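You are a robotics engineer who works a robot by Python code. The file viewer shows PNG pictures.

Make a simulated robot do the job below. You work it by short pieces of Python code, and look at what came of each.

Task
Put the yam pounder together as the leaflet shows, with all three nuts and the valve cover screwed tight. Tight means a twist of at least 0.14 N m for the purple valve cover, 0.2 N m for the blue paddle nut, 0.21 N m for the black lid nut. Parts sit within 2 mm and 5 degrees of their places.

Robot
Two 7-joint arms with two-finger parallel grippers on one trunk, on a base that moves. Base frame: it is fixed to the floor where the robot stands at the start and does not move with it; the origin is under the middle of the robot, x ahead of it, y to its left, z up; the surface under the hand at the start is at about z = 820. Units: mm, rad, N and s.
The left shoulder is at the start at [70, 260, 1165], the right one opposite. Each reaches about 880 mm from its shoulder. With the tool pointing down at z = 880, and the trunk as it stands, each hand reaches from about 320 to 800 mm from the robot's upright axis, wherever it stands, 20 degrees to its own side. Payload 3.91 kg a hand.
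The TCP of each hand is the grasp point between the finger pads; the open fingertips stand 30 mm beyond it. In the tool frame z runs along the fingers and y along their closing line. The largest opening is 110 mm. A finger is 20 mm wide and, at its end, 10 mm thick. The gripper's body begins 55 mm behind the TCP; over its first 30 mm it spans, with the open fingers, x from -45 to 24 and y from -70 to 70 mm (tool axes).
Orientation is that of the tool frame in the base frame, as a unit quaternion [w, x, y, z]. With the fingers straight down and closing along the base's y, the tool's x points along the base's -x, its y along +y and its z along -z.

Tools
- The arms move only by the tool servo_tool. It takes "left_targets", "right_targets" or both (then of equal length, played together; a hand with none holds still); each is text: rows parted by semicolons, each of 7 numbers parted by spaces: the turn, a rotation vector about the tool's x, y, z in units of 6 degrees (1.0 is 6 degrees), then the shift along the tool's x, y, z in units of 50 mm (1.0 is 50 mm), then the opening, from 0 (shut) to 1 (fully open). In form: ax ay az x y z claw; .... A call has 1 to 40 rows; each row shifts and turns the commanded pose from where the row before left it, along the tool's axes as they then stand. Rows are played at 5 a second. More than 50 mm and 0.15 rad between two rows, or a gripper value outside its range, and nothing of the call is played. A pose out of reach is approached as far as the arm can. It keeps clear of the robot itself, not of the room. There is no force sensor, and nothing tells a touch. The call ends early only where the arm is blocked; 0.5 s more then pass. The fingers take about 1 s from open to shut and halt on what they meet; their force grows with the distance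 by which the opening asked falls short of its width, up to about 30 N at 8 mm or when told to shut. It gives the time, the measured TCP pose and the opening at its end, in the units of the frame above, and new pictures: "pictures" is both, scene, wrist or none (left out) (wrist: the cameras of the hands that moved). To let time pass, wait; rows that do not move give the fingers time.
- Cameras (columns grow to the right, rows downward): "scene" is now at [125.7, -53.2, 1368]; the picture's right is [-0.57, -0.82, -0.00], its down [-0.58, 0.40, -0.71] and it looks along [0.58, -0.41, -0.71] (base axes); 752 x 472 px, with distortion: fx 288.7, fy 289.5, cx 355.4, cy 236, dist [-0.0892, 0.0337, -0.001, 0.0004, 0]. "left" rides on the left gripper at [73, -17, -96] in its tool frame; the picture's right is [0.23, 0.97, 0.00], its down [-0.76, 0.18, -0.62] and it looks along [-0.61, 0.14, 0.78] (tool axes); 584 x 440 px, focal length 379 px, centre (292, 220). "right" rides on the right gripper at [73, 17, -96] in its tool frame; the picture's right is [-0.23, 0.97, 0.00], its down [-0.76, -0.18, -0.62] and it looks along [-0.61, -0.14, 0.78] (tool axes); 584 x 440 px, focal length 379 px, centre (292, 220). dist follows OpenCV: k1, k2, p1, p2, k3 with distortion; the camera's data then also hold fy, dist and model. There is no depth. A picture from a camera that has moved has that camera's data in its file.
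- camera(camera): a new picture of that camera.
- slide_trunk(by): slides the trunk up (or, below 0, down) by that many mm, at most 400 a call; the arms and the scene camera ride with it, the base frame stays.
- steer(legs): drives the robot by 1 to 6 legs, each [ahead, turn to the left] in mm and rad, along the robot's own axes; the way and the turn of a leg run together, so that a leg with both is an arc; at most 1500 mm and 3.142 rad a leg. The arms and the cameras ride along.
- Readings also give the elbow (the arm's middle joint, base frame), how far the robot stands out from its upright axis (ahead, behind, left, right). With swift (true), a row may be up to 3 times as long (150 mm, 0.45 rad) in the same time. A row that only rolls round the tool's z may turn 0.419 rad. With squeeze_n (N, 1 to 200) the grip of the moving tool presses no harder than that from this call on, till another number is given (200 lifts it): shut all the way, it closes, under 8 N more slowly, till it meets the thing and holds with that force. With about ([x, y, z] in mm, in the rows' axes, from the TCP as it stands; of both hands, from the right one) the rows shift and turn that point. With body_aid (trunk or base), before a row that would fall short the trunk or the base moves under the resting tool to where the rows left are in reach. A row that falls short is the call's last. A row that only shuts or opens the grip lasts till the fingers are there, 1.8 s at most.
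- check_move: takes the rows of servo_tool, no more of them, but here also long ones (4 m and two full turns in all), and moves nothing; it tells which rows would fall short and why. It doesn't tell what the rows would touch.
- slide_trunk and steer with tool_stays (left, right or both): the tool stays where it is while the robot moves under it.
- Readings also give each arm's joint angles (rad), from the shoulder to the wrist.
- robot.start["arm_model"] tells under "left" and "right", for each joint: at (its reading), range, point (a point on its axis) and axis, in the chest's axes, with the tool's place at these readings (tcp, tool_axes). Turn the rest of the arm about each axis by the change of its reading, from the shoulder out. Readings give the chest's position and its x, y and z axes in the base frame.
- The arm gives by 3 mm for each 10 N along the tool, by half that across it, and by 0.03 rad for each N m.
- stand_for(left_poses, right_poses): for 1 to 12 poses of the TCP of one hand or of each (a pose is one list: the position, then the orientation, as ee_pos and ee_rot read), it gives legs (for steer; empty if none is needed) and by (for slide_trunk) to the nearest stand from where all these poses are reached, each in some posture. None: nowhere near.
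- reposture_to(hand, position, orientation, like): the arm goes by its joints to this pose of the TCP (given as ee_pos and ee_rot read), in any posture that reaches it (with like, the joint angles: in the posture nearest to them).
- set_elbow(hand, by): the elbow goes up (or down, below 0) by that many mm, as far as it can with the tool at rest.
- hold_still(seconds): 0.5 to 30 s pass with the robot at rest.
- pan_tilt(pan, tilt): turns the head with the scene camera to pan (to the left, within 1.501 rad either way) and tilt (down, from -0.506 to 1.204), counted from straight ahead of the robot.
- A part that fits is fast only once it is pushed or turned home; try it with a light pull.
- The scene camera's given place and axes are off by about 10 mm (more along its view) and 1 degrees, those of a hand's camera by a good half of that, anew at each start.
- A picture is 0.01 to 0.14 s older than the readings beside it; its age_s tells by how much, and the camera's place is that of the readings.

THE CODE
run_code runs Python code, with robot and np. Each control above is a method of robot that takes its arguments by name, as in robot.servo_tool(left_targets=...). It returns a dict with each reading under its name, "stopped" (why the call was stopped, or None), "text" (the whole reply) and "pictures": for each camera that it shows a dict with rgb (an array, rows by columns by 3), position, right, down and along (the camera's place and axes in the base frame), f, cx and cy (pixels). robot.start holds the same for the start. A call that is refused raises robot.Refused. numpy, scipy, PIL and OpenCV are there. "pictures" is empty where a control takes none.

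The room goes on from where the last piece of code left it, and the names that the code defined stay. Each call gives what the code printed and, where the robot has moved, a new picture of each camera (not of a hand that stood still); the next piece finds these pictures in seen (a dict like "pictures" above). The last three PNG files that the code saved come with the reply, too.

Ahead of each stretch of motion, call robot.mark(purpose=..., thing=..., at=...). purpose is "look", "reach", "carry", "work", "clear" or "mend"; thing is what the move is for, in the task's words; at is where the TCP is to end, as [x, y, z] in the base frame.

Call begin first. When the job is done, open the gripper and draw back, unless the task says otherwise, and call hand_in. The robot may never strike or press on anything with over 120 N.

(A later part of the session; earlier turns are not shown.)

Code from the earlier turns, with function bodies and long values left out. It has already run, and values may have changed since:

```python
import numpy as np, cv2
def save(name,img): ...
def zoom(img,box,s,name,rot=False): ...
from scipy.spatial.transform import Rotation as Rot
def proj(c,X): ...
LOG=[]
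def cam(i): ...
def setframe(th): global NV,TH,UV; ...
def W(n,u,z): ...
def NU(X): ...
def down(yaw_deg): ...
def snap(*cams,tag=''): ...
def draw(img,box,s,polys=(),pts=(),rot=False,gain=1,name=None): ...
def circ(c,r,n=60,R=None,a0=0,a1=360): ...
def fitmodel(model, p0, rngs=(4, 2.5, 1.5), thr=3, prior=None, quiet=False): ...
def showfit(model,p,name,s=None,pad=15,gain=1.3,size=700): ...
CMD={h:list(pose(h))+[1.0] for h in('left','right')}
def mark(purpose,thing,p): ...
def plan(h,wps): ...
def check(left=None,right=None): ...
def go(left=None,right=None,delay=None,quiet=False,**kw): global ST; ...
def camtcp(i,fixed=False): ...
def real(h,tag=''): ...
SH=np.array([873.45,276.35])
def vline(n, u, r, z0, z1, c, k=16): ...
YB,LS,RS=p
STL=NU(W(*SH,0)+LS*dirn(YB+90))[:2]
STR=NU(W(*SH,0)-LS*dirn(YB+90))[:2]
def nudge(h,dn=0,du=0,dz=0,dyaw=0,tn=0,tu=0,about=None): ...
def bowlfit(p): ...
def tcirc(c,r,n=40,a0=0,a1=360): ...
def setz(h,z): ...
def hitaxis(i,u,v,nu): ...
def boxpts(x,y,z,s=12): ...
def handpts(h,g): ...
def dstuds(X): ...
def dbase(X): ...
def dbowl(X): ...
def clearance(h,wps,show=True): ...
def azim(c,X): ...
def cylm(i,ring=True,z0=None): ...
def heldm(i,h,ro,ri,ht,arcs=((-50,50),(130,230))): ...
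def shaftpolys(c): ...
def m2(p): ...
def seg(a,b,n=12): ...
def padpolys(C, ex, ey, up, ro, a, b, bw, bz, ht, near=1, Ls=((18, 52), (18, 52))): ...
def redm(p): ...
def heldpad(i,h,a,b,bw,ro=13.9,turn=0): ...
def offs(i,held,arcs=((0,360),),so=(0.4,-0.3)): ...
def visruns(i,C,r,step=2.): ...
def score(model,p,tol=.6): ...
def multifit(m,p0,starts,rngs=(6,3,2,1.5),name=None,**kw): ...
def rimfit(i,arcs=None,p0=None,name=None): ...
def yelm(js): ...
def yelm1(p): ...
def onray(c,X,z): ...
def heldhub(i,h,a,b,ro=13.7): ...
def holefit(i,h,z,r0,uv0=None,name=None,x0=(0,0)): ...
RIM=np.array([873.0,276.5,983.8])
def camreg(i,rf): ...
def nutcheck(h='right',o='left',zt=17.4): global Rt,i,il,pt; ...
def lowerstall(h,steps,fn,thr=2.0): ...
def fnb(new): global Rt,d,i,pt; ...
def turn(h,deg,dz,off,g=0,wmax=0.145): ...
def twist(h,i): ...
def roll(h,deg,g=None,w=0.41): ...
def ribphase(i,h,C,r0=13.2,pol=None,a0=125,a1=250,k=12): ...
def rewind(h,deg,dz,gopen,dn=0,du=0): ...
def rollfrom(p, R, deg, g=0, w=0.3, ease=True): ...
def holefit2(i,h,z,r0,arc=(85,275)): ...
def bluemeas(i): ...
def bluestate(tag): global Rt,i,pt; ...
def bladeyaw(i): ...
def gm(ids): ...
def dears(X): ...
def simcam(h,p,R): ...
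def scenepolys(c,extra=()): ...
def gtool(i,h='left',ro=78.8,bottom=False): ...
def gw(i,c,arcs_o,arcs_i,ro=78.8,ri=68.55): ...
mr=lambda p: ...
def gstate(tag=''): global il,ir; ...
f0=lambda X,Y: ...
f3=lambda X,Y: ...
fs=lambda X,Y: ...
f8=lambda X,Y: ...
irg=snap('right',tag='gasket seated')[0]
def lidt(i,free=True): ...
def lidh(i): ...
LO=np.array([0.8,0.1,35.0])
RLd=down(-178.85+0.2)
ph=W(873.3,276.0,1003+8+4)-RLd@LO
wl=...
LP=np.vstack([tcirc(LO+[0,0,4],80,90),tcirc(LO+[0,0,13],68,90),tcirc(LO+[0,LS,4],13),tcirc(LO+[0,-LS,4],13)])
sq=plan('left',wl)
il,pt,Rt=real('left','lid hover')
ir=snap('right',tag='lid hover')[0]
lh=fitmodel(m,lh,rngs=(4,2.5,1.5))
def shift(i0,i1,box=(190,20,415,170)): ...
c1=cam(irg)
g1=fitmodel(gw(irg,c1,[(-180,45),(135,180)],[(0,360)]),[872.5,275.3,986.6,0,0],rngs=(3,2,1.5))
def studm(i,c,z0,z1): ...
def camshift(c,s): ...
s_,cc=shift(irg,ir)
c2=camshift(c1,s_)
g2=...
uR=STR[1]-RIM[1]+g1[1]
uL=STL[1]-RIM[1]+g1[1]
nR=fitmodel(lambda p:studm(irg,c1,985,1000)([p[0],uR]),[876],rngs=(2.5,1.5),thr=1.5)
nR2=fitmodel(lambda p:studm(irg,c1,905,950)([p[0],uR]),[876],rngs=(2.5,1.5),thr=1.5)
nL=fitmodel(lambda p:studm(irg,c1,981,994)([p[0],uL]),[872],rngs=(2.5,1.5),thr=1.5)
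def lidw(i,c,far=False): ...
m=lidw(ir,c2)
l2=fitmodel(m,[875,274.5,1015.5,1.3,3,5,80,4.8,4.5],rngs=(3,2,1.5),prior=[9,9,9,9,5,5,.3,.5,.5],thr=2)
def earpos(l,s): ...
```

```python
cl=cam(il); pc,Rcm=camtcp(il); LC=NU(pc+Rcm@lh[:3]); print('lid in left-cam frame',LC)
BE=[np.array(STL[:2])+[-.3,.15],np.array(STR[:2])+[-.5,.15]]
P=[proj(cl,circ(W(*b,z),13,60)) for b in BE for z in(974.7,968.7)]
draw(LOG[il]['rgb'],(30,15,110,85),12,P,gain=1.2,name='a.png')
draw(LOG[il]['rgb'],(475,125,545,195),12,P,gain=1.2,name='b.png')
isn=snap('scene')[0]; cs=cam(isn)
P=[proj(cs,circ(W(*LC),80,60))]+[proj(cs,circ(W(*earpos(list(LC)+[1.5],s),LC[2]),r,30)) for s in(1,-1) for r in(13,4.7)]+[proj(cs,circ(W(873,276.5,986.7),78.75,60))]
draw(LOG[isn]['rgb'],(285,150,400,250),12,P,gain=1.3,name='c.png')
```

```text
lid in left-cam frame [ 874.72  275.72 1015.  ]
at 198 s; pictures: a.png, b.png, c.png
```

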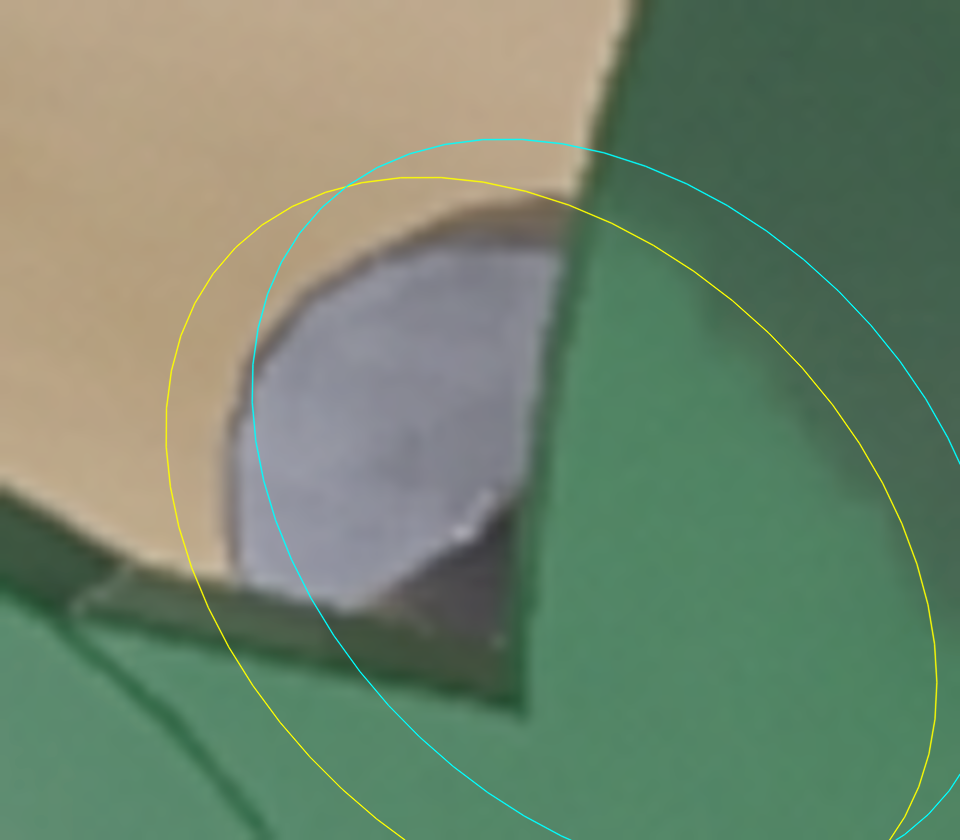

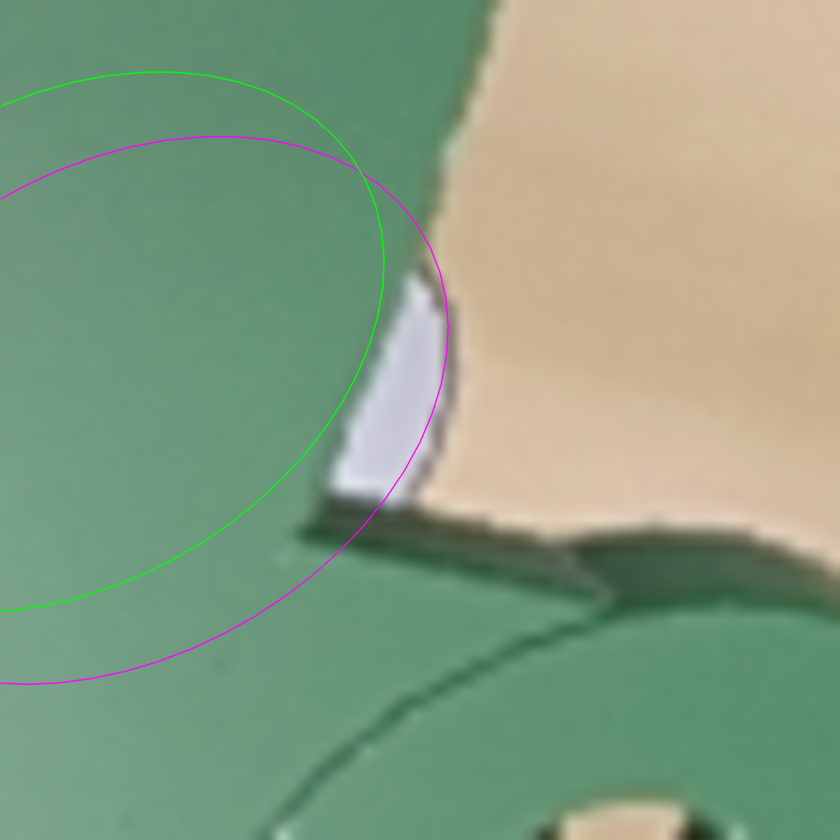

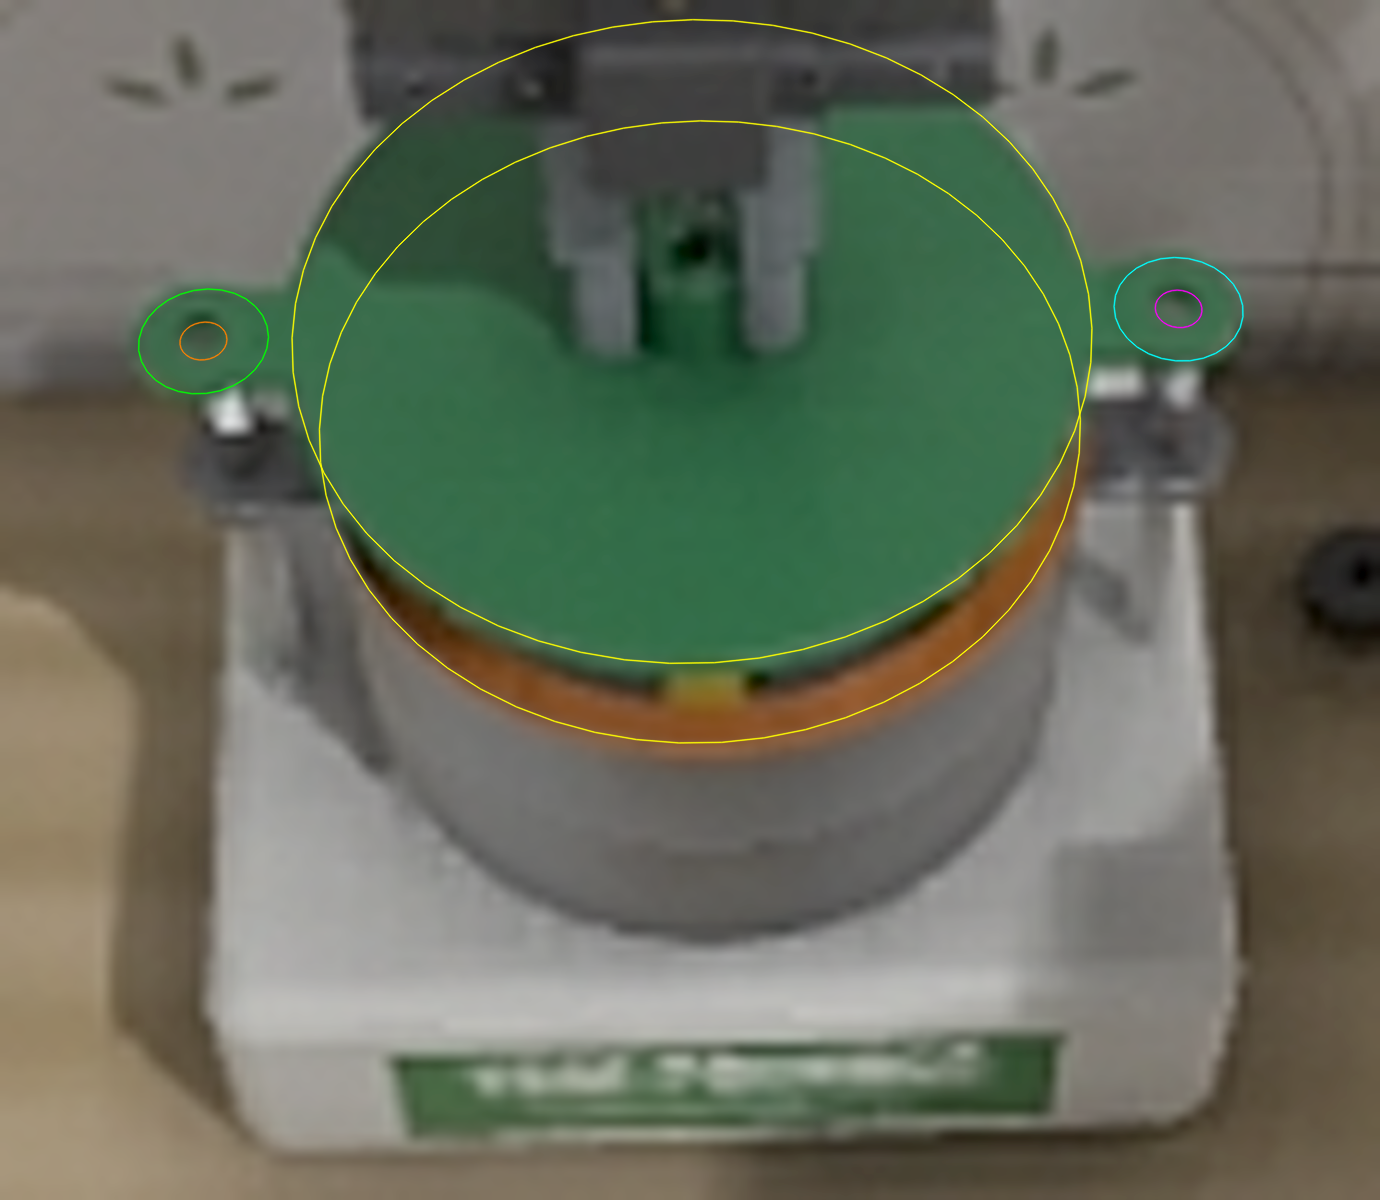

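```python
def bears(i,c,aL=(235,325),aR=(40,72)):
    def m(p):
        dn,du,dz=p[:3]; o=np.array([dn,du])
        return [(i,c,circ(W(*(BE[0]+o),974.5+dz),13,24,a0=aL[0],a1=aL[1]),None),(i,c,circ(W(*(BE[1]+o),974.5+dz),13,12,a0=aR[0],a1=aR[1]),None),(i,c,circ(W(*(BE[0]+o),974.7+dz),12.6,12,a0=335,a1=365),[-1/3]*3)]
    return m
m=bears(il,cl,(285,325),(45,85)); pb=fitmodel(m,[-2,1.5,-1.5],rngs=(3,2,1.5),thr=2)
P=[proj(cl,X) for _,_,X,_ in m(pb)]+[proj(cl,circ(W(*(b+pb[:2]),974.7+pb[2]),13,60)) for b in BE]
draw(LOG[il]['rgb'],(30,15,110,85),12,P,gain=1.2,name='a.png')
draw(LOG[il]['rgb'],(475,125,545,195),12,P,gain=1.2,name='b.png')
print('studs centre - lid',np.array(SH[:2])+pb[:2]-LC[:2],'lid z',LC[2]-pb[2])
# scene: lid against gasket
ms=lambda p:[(isn,cs,circ(W(p[0],p[1],1015.5),80.2,20,a0=a0,a1=a1),None) for a0,a1 in((55,78),(282,305))]+[(isn,cs,circ(W(*earpos([p[0],p[1],0,1.5],s),1014),13,20,a0=90*s-50,a1=90*s+50),None) for s in(1,-1)]
ls=fitmodel(ms,[875,276],rngs=(2,1.5),prior=[1,5])
ms2=lambda p:[(isn,cs,circ(W(*(np.array(b)+p),972),13,20,a0=90*s-50,a1=90*s+50),None) for s,b in((-1,BE[0]),(1,BE[1]))]
bs=fitmodel(ms2,[0,0],rngs=(2,1.5),prior=[1,5]); print('scene: studs - lid u',SH[1]+bs[1]-ls[1])
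```

```text
fit [-1.69  1.2  -0.51] n 46 med 0.08 sd [0.03 0.03 0.07]
studs centre - lid [-2.96  1.83] lid z 1015.5078097651062
fit [875.14 274.77] n 82 med 0.07 sd [0.26 0.11]
fit [1.24 1.57] n 42 med 0.21 sd [0.45 0.19]
scene: studs - lid u 3.1570355363768385
at 198 s; pictures: a.png, b.png
```

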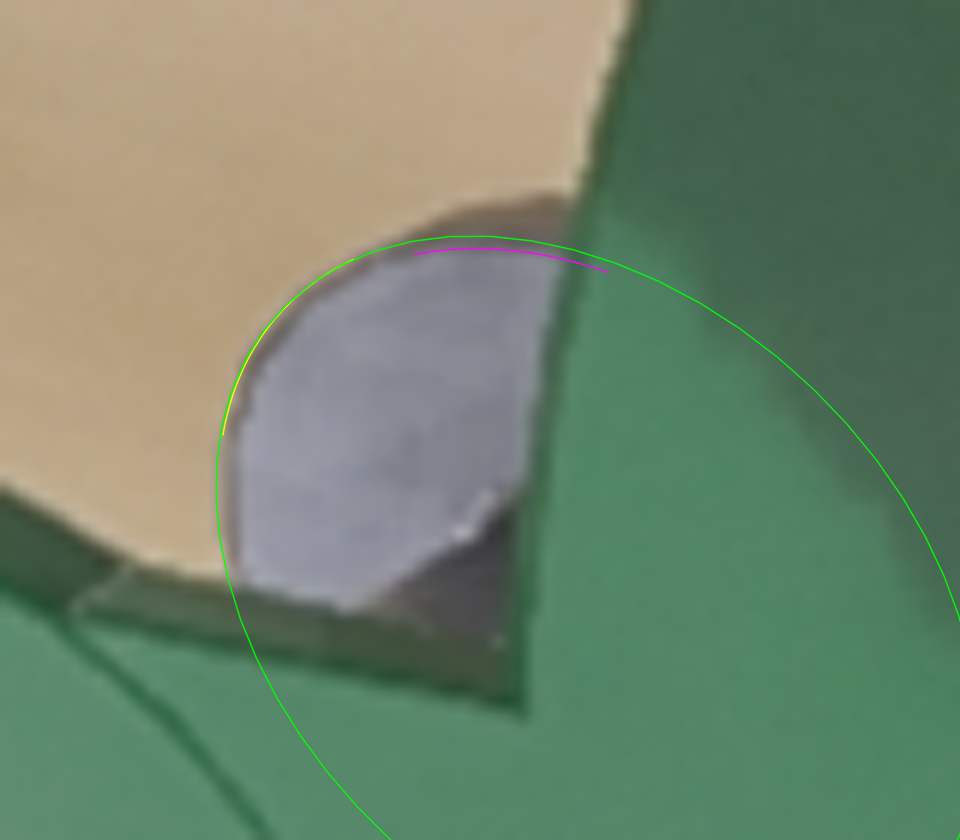

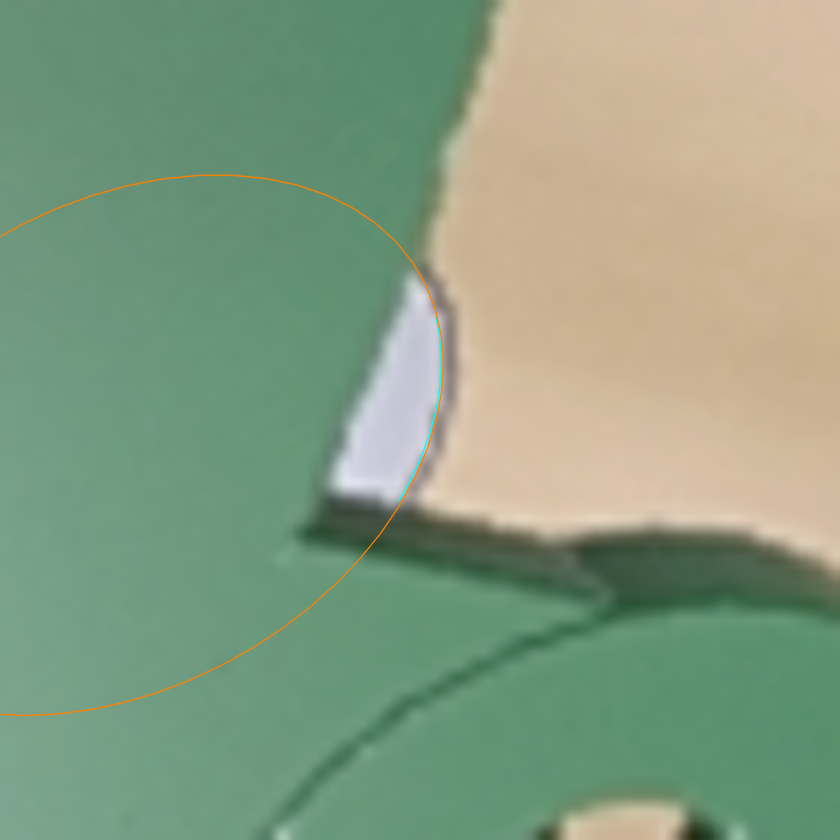

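```python
def lstate(tag,zl):
    global il,ir,c2,l2,pb,LC,lh
    il,pt,Rt=real('left',tag); ir=snap('right',tag=tag)[0]
    lh=fitmodel(lidh(il),lh,rngs=(4,2.5,1.5),quiet=True); pc,Rcm=camtcp(il); LC=NU(pc+Rcm@lh[:3]); print(' in hand',lh)
    s_,cc=shift(irg,ir); c2=camshift(c1,s_); zl=LC[2]+.2 if zl is None else zl
    mm=lidw(ir,c2); m=lambda p:mm([p[0],p[1],p[2],p[3],p[4],p[5],80.3,5.5,5.04])
    l2=multifit(m,[874,275,zl,1.26,0,0],[np.array([a,b,0,0,0,0.]) for a in(-1,1) for b in(-2,0,2)],rngs=(3,2,1.5),prior=[9,9,9,9,4,4],thr=2)
    print(' right: ears - studs',earpos(l2,1)-[876.08,uR],earpos(l2,-1)-[871.79,uL])
    zoom(LOG[ir]['rgb'],(200,130,440,330),7,'a.png',rot=True)
    cl=cam(il); P=[proj(cl,circ(W(*(b+LC[:2]-np.array(SH[:2])),974.7),13,60)) for b in BE]
    a=draw(LOG[il]['rgb'],(0,15,110,125),7,P,gain=1.2); b=draw(LOG[il]['rgb'],(465,120,575,230),7,P,gain=1.2); save('b.png',np.hstack([a,b]))
p1,R1=nudge('left',-2.5,2.3,-4.3,dyaw=-0.15,tn=-4.5,tu=-3,about=CMD['left'][0]-[0,0,38])
go(left=[(p1,R1,0,15)])
lstate('lid over tips',None)
```

```text
left nuz [ 871.2   278.05 1045.6 ] yaw -178.76 w 21.4 | err nuz [ 1.09 -0.   -0.1 ] rot(mrad) [-1.4  4.1  0.7] | q [ 1.66 -0.05 -2.12  1.33 -1.05  0.2  -0.12] elb [ 775.   88. 1418.]
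clock 198.5 chest z 1403.1 stopped None
pic 140 left real nuz [ 870.37  276.98 1046.55] yaw -178.73 | err [ 0.26 -1.07  0.85] rot mrad [0.2 4.2 1.2] w 21.4
 in hand [ 0.75  0.08 34.99  0.83  4.8  -2.45]
multifit [ 873.45  274.87 1010.27    0.93   -6.4     2.43] (np.int64(156), 172)
 right: ears - studs [-1.04 -0.17] [ 0.06 -0.18]
at 198 s; pictures: scene, left, a.png, b.png
```

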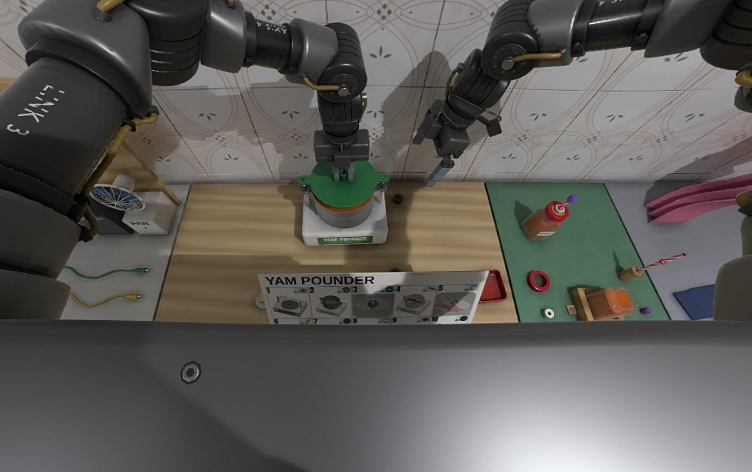

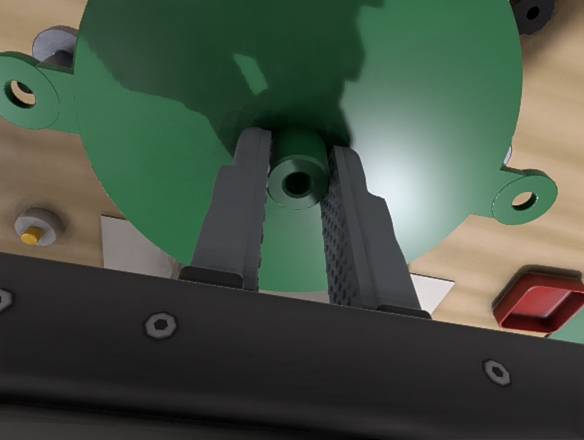

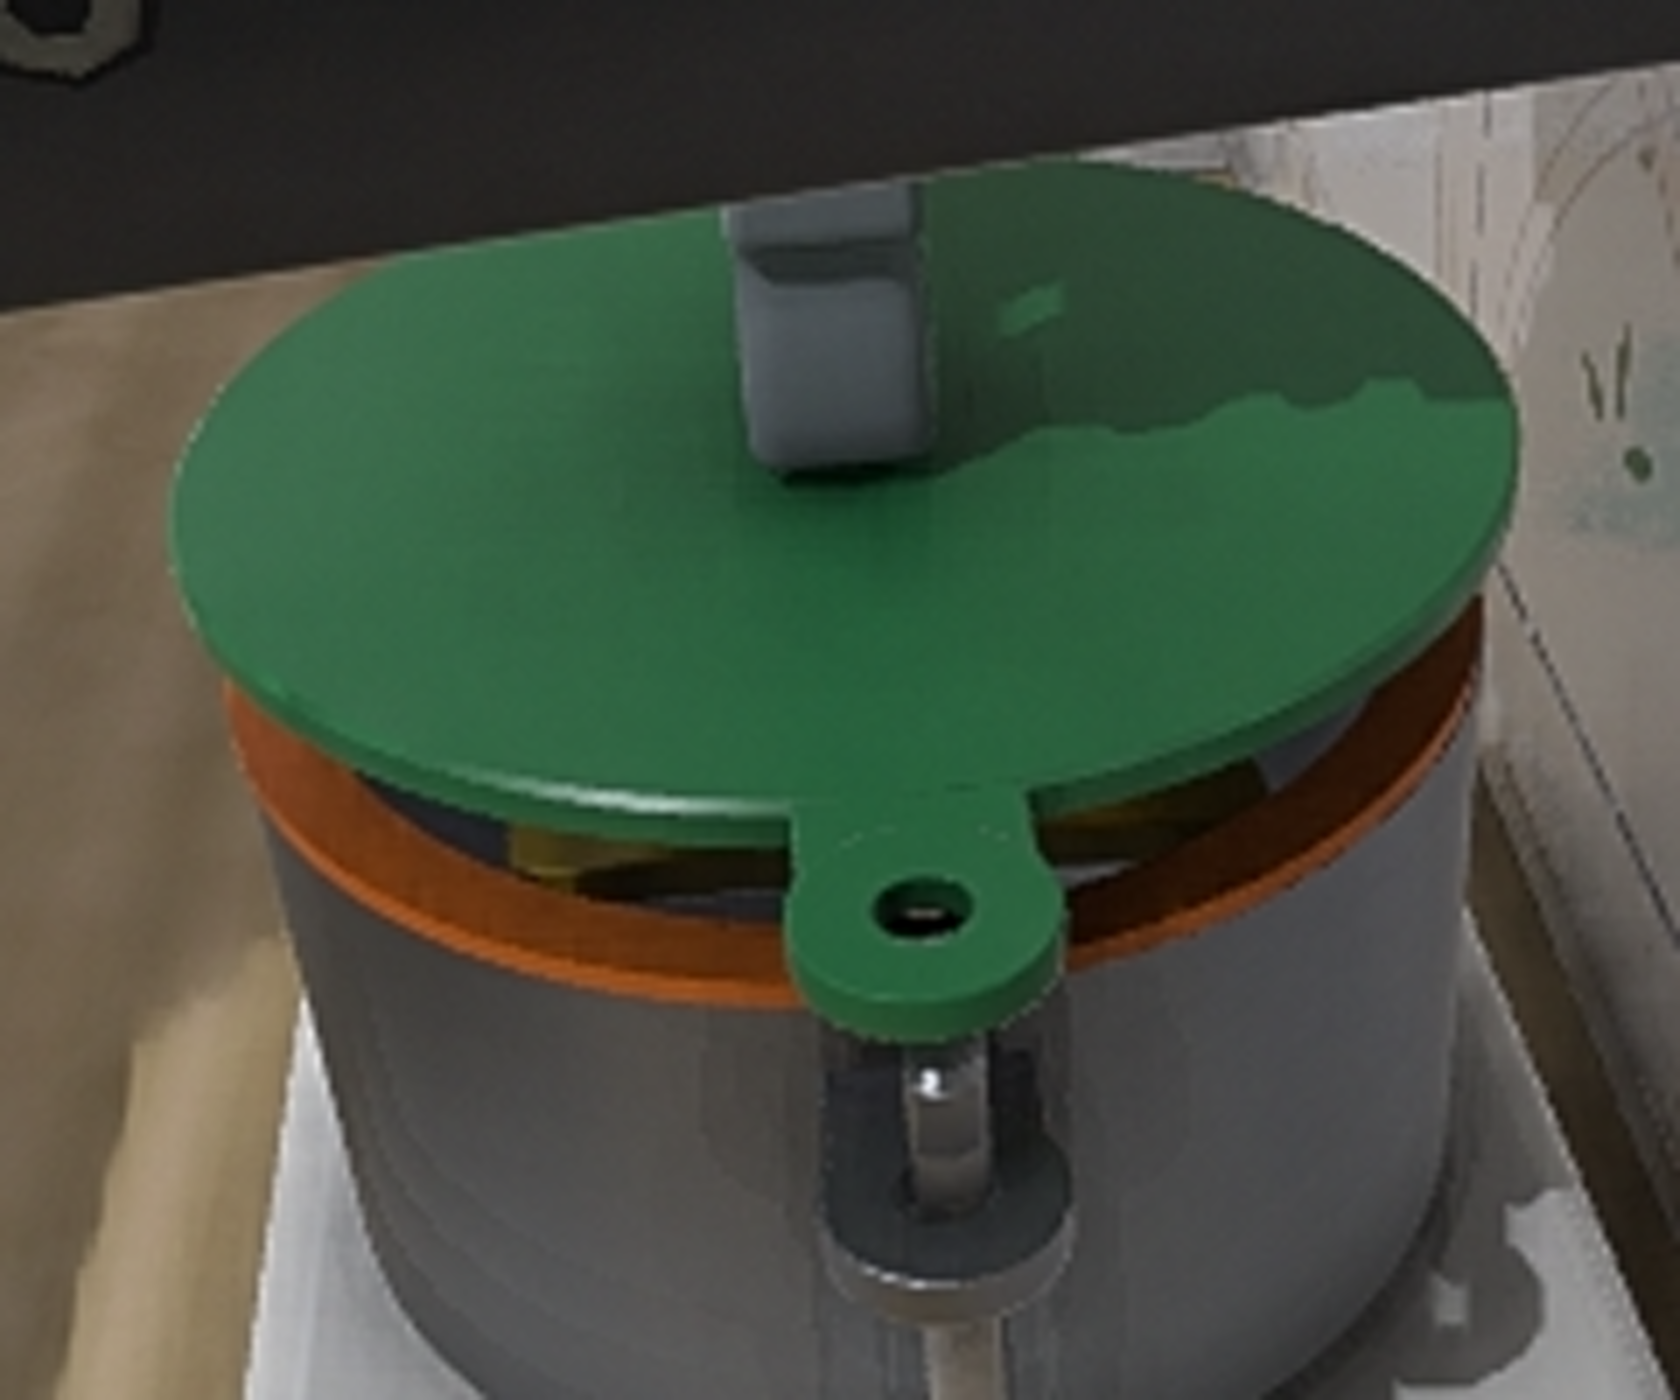

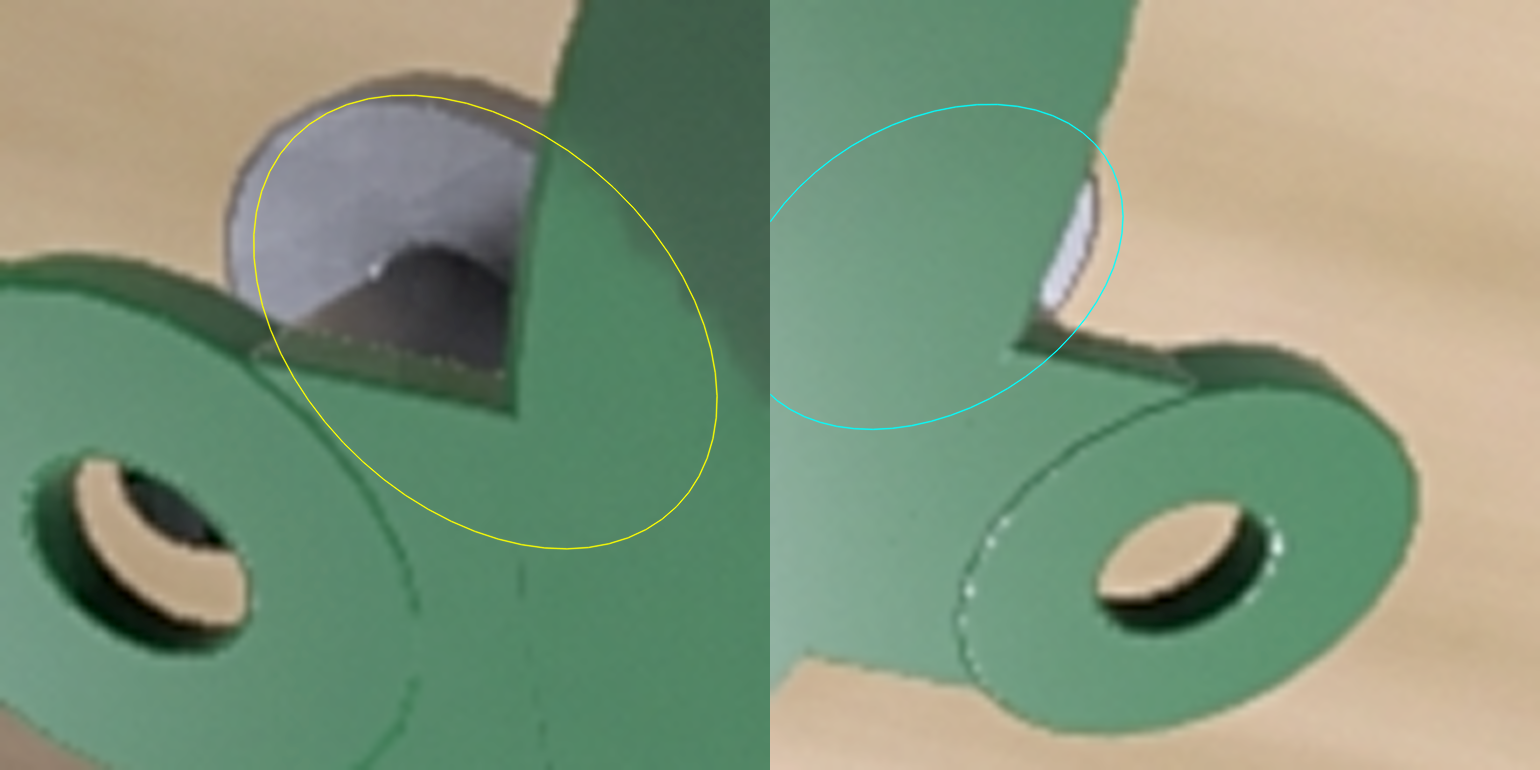

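```python
def bears(i,c):
    def m(p):
        dn,du,dz=p[:3]; o=np.array([dn,du])
        return [(i,c,circ(W(*(BE[0]+o),974.7+dz),12.5,40,a0=280,a1=362),[-.2,-.3,-.5]),(i,c,circ(W(*(BE[1]+o),974.7+dz),12.5,14,a0=62,a1=95),[-.2,-.3,-.5])]
    return m
for i_ in(137,il):
    cl=cam(i_); pc,Rcm=camtcp(i_); L_=NU(pc+Rcm@lh[:3]); m=bears(i_,cl)
    pb=multifit(m,[L_[0]-SH[0]+(-2.9 if i_==137 else 0),L_[1]-SH[1]+(2 if i_==137 else -1.6),-.5],[np.zeros(3)],rngs=(3,2,1.5),thr=2)
    print(i_,'studs centre - lid',np.array(SH[:2])+pb[:2]-L_[:2],'lid z',L_[2]-pb[2])
showfit(m,pb,'a.png',size=1600)
isn=snap('scene')[0]; cs=cam(isn)
ms=lambda p:[(isn,cs,circ(W(p[0],p[1],1011),80.2,20,a0=a0,a1=a1),None) for a0,a1 in((55,78),(282,305))]+[(isn,cs,circ(W(*earpos([p[0],p[1],0,1.1],s),1009.5),13,20,a0=90*s-50,a1=90*s+50),None) for s in(1,-1)]
ls=fitmodel(ms,[873,277],rngs=(2,1.5),prior=[1,5])
ms2=lambda p:[(isn,cs,circ(W(*(np.array(b)+p),972),13,20,a0=90*s-50,a1=90*s+50),None) for s,b in((-1,BE[0]),(1,BE[1]))]
bs=fitmodel(ms2,[0,0],rngs=(2,1.5),prior=[1,5]); print('scene: studs - lid u',SH[1]+bs[1]-ls[1])
cl=cam(il); pc,Rcm=camtcp(il)
P=[proj(cl,circ(W(*(np.array(STL[:2])+pb[:2]),z+pb[2]),r,60)) for z,r in((1004,3),(1003,4),(974.7,4.7))]
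draw(LOG[il]['rgb'],(0,35,90,125),12,P,gain=1.2,name='b.png')
```

```text
multifit [-1.56  1.52 -0.53] (np.int64(35), 54)
137 studs centre - lid [-2.87  2.16] lid z 1015.5609705495376
multifit [-3.01 -1.27 -0.51] (np.int64(40), 54)
140 studs centre - lid [-0.52 -1.84] lid z 1012.311103051582
fit [873.87 277.76] n 82 med 0.09 sd [0.26 0.12]
fit [1.87 0.13] n 41 med 0.2 sd [0.58 0.2 ]
scene: studs - lid u -1.2712487700841848
at 198 s; pictures: a.png, b.png
```

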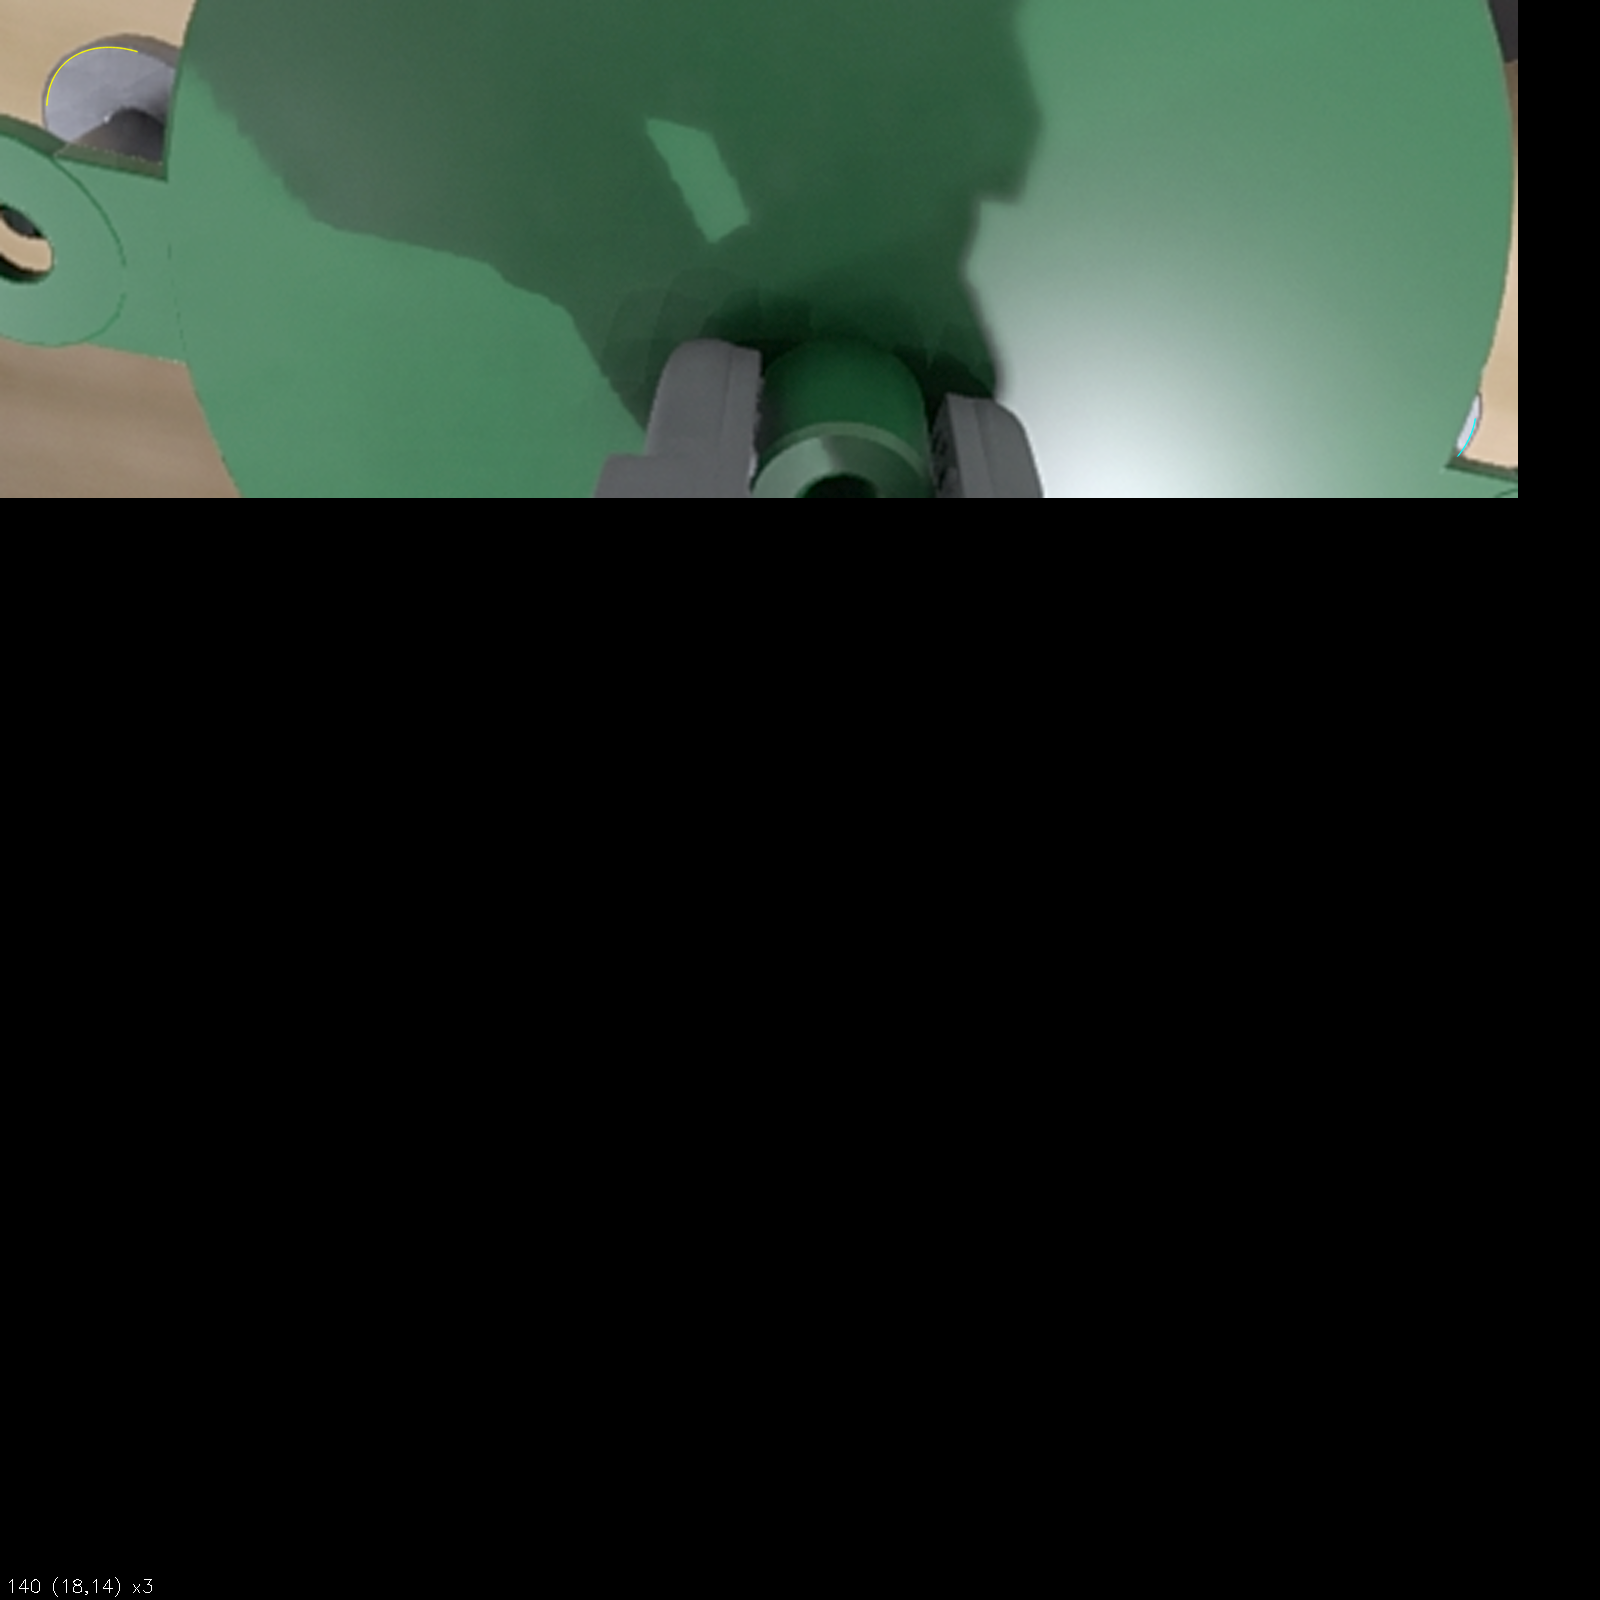

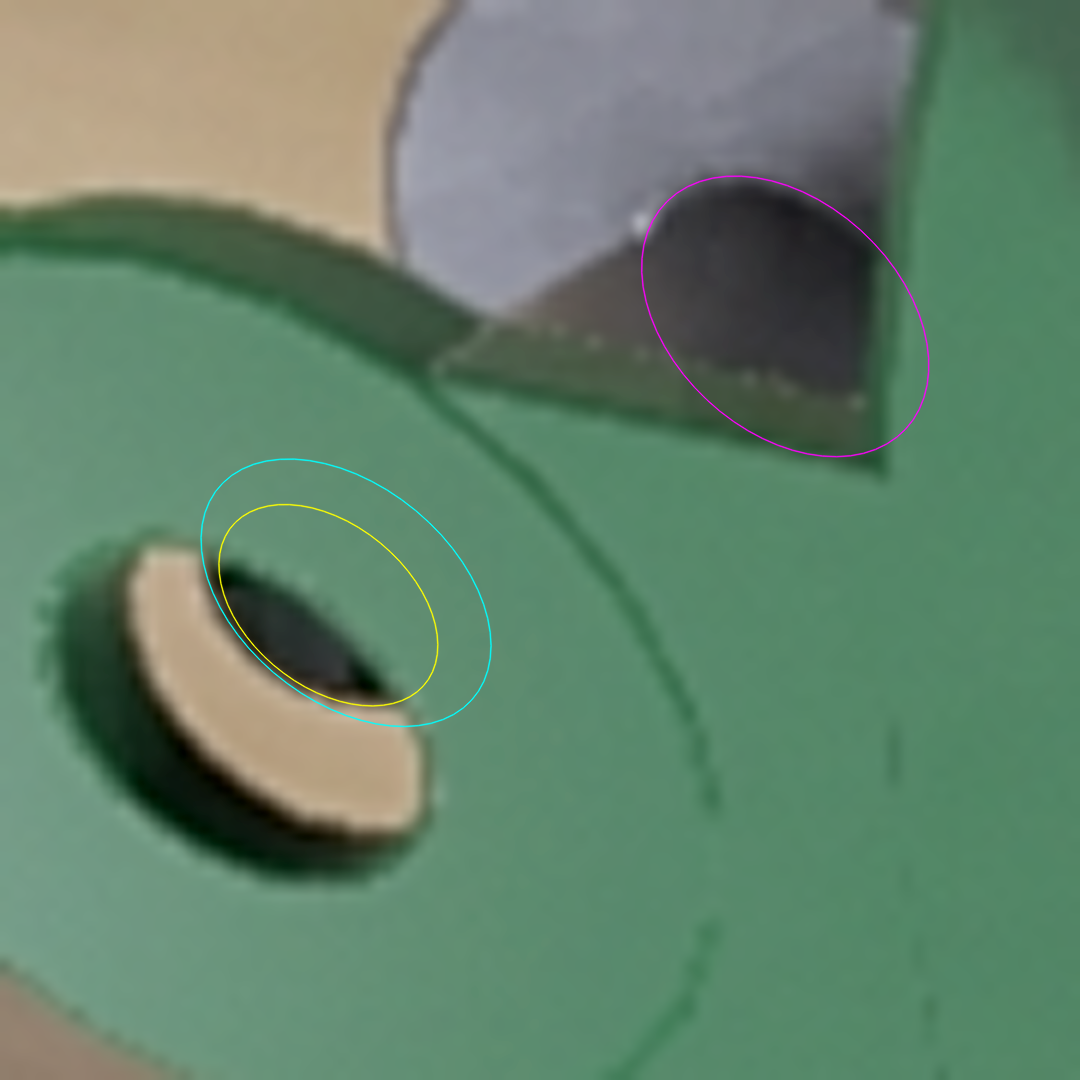

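```python
def lcheck():
    global pb
    cl=cam(il); m=bears(il,cl)
    pb=multifit(m,[LC[0]-SH[0],LC[1]-SH[1],-.5],[np.array([a,b,0.]) for a in(-1,0,1) for b in(-1.5,0,1.5)],rngs=(3,2,1.5),thr=2,prior=[9,9,1.5])
    print(' left: studs centre - lid',np.array(SH[:2])+pb[:2]-LC[:2],'lid z',LC[2]-pb[2])
p1,R1=nudge('left',0.3,-1.3,-3.5,dyaw=0.3,tn=1.5)
go(left=[(p1,R1,0,12)])
lstate('lid on tips',None); lcheck()
```

```text
left nuz [ 871.37  276.18 1042.1 ] yaw -178.65 w 21.4 | err nuz [ 0.96 -0.57 -0.1 ] rot(mrad) [-0.2  7.7 -2.5] | q [ 1.65 -0.05 -2.13  1.33 -1.03  0.2  -0.11] elb [ 775.   88. 1418.]
clock 199.8 chest z 1406.0 stopped None
pic 143 left real nuz [ 871.21  275.1  1042.78] yaw -178.65 | err [ 0.8  -1.65  0.58] rot mrad [-0.5  7.5 -2.5] w 21.4
 in hand [ 0.75  0.1  35.01 -1.11  4.35 -1.7 ]
multifit [ 873.48  273.52 1006.13    1.22   -4.08    4.76] (np.int64(164), 172)
 right: ears - studs [-0.52 -1.54] [-0.39 -1.53]
multifit [-1.36 -1.05  0.13] (np.int64(39), 54)
 left: studs centre - lid [0.01 0.26] lid z 1007.8059560374478
at 200 s; pictures: scene, left, a.png, b.png
```

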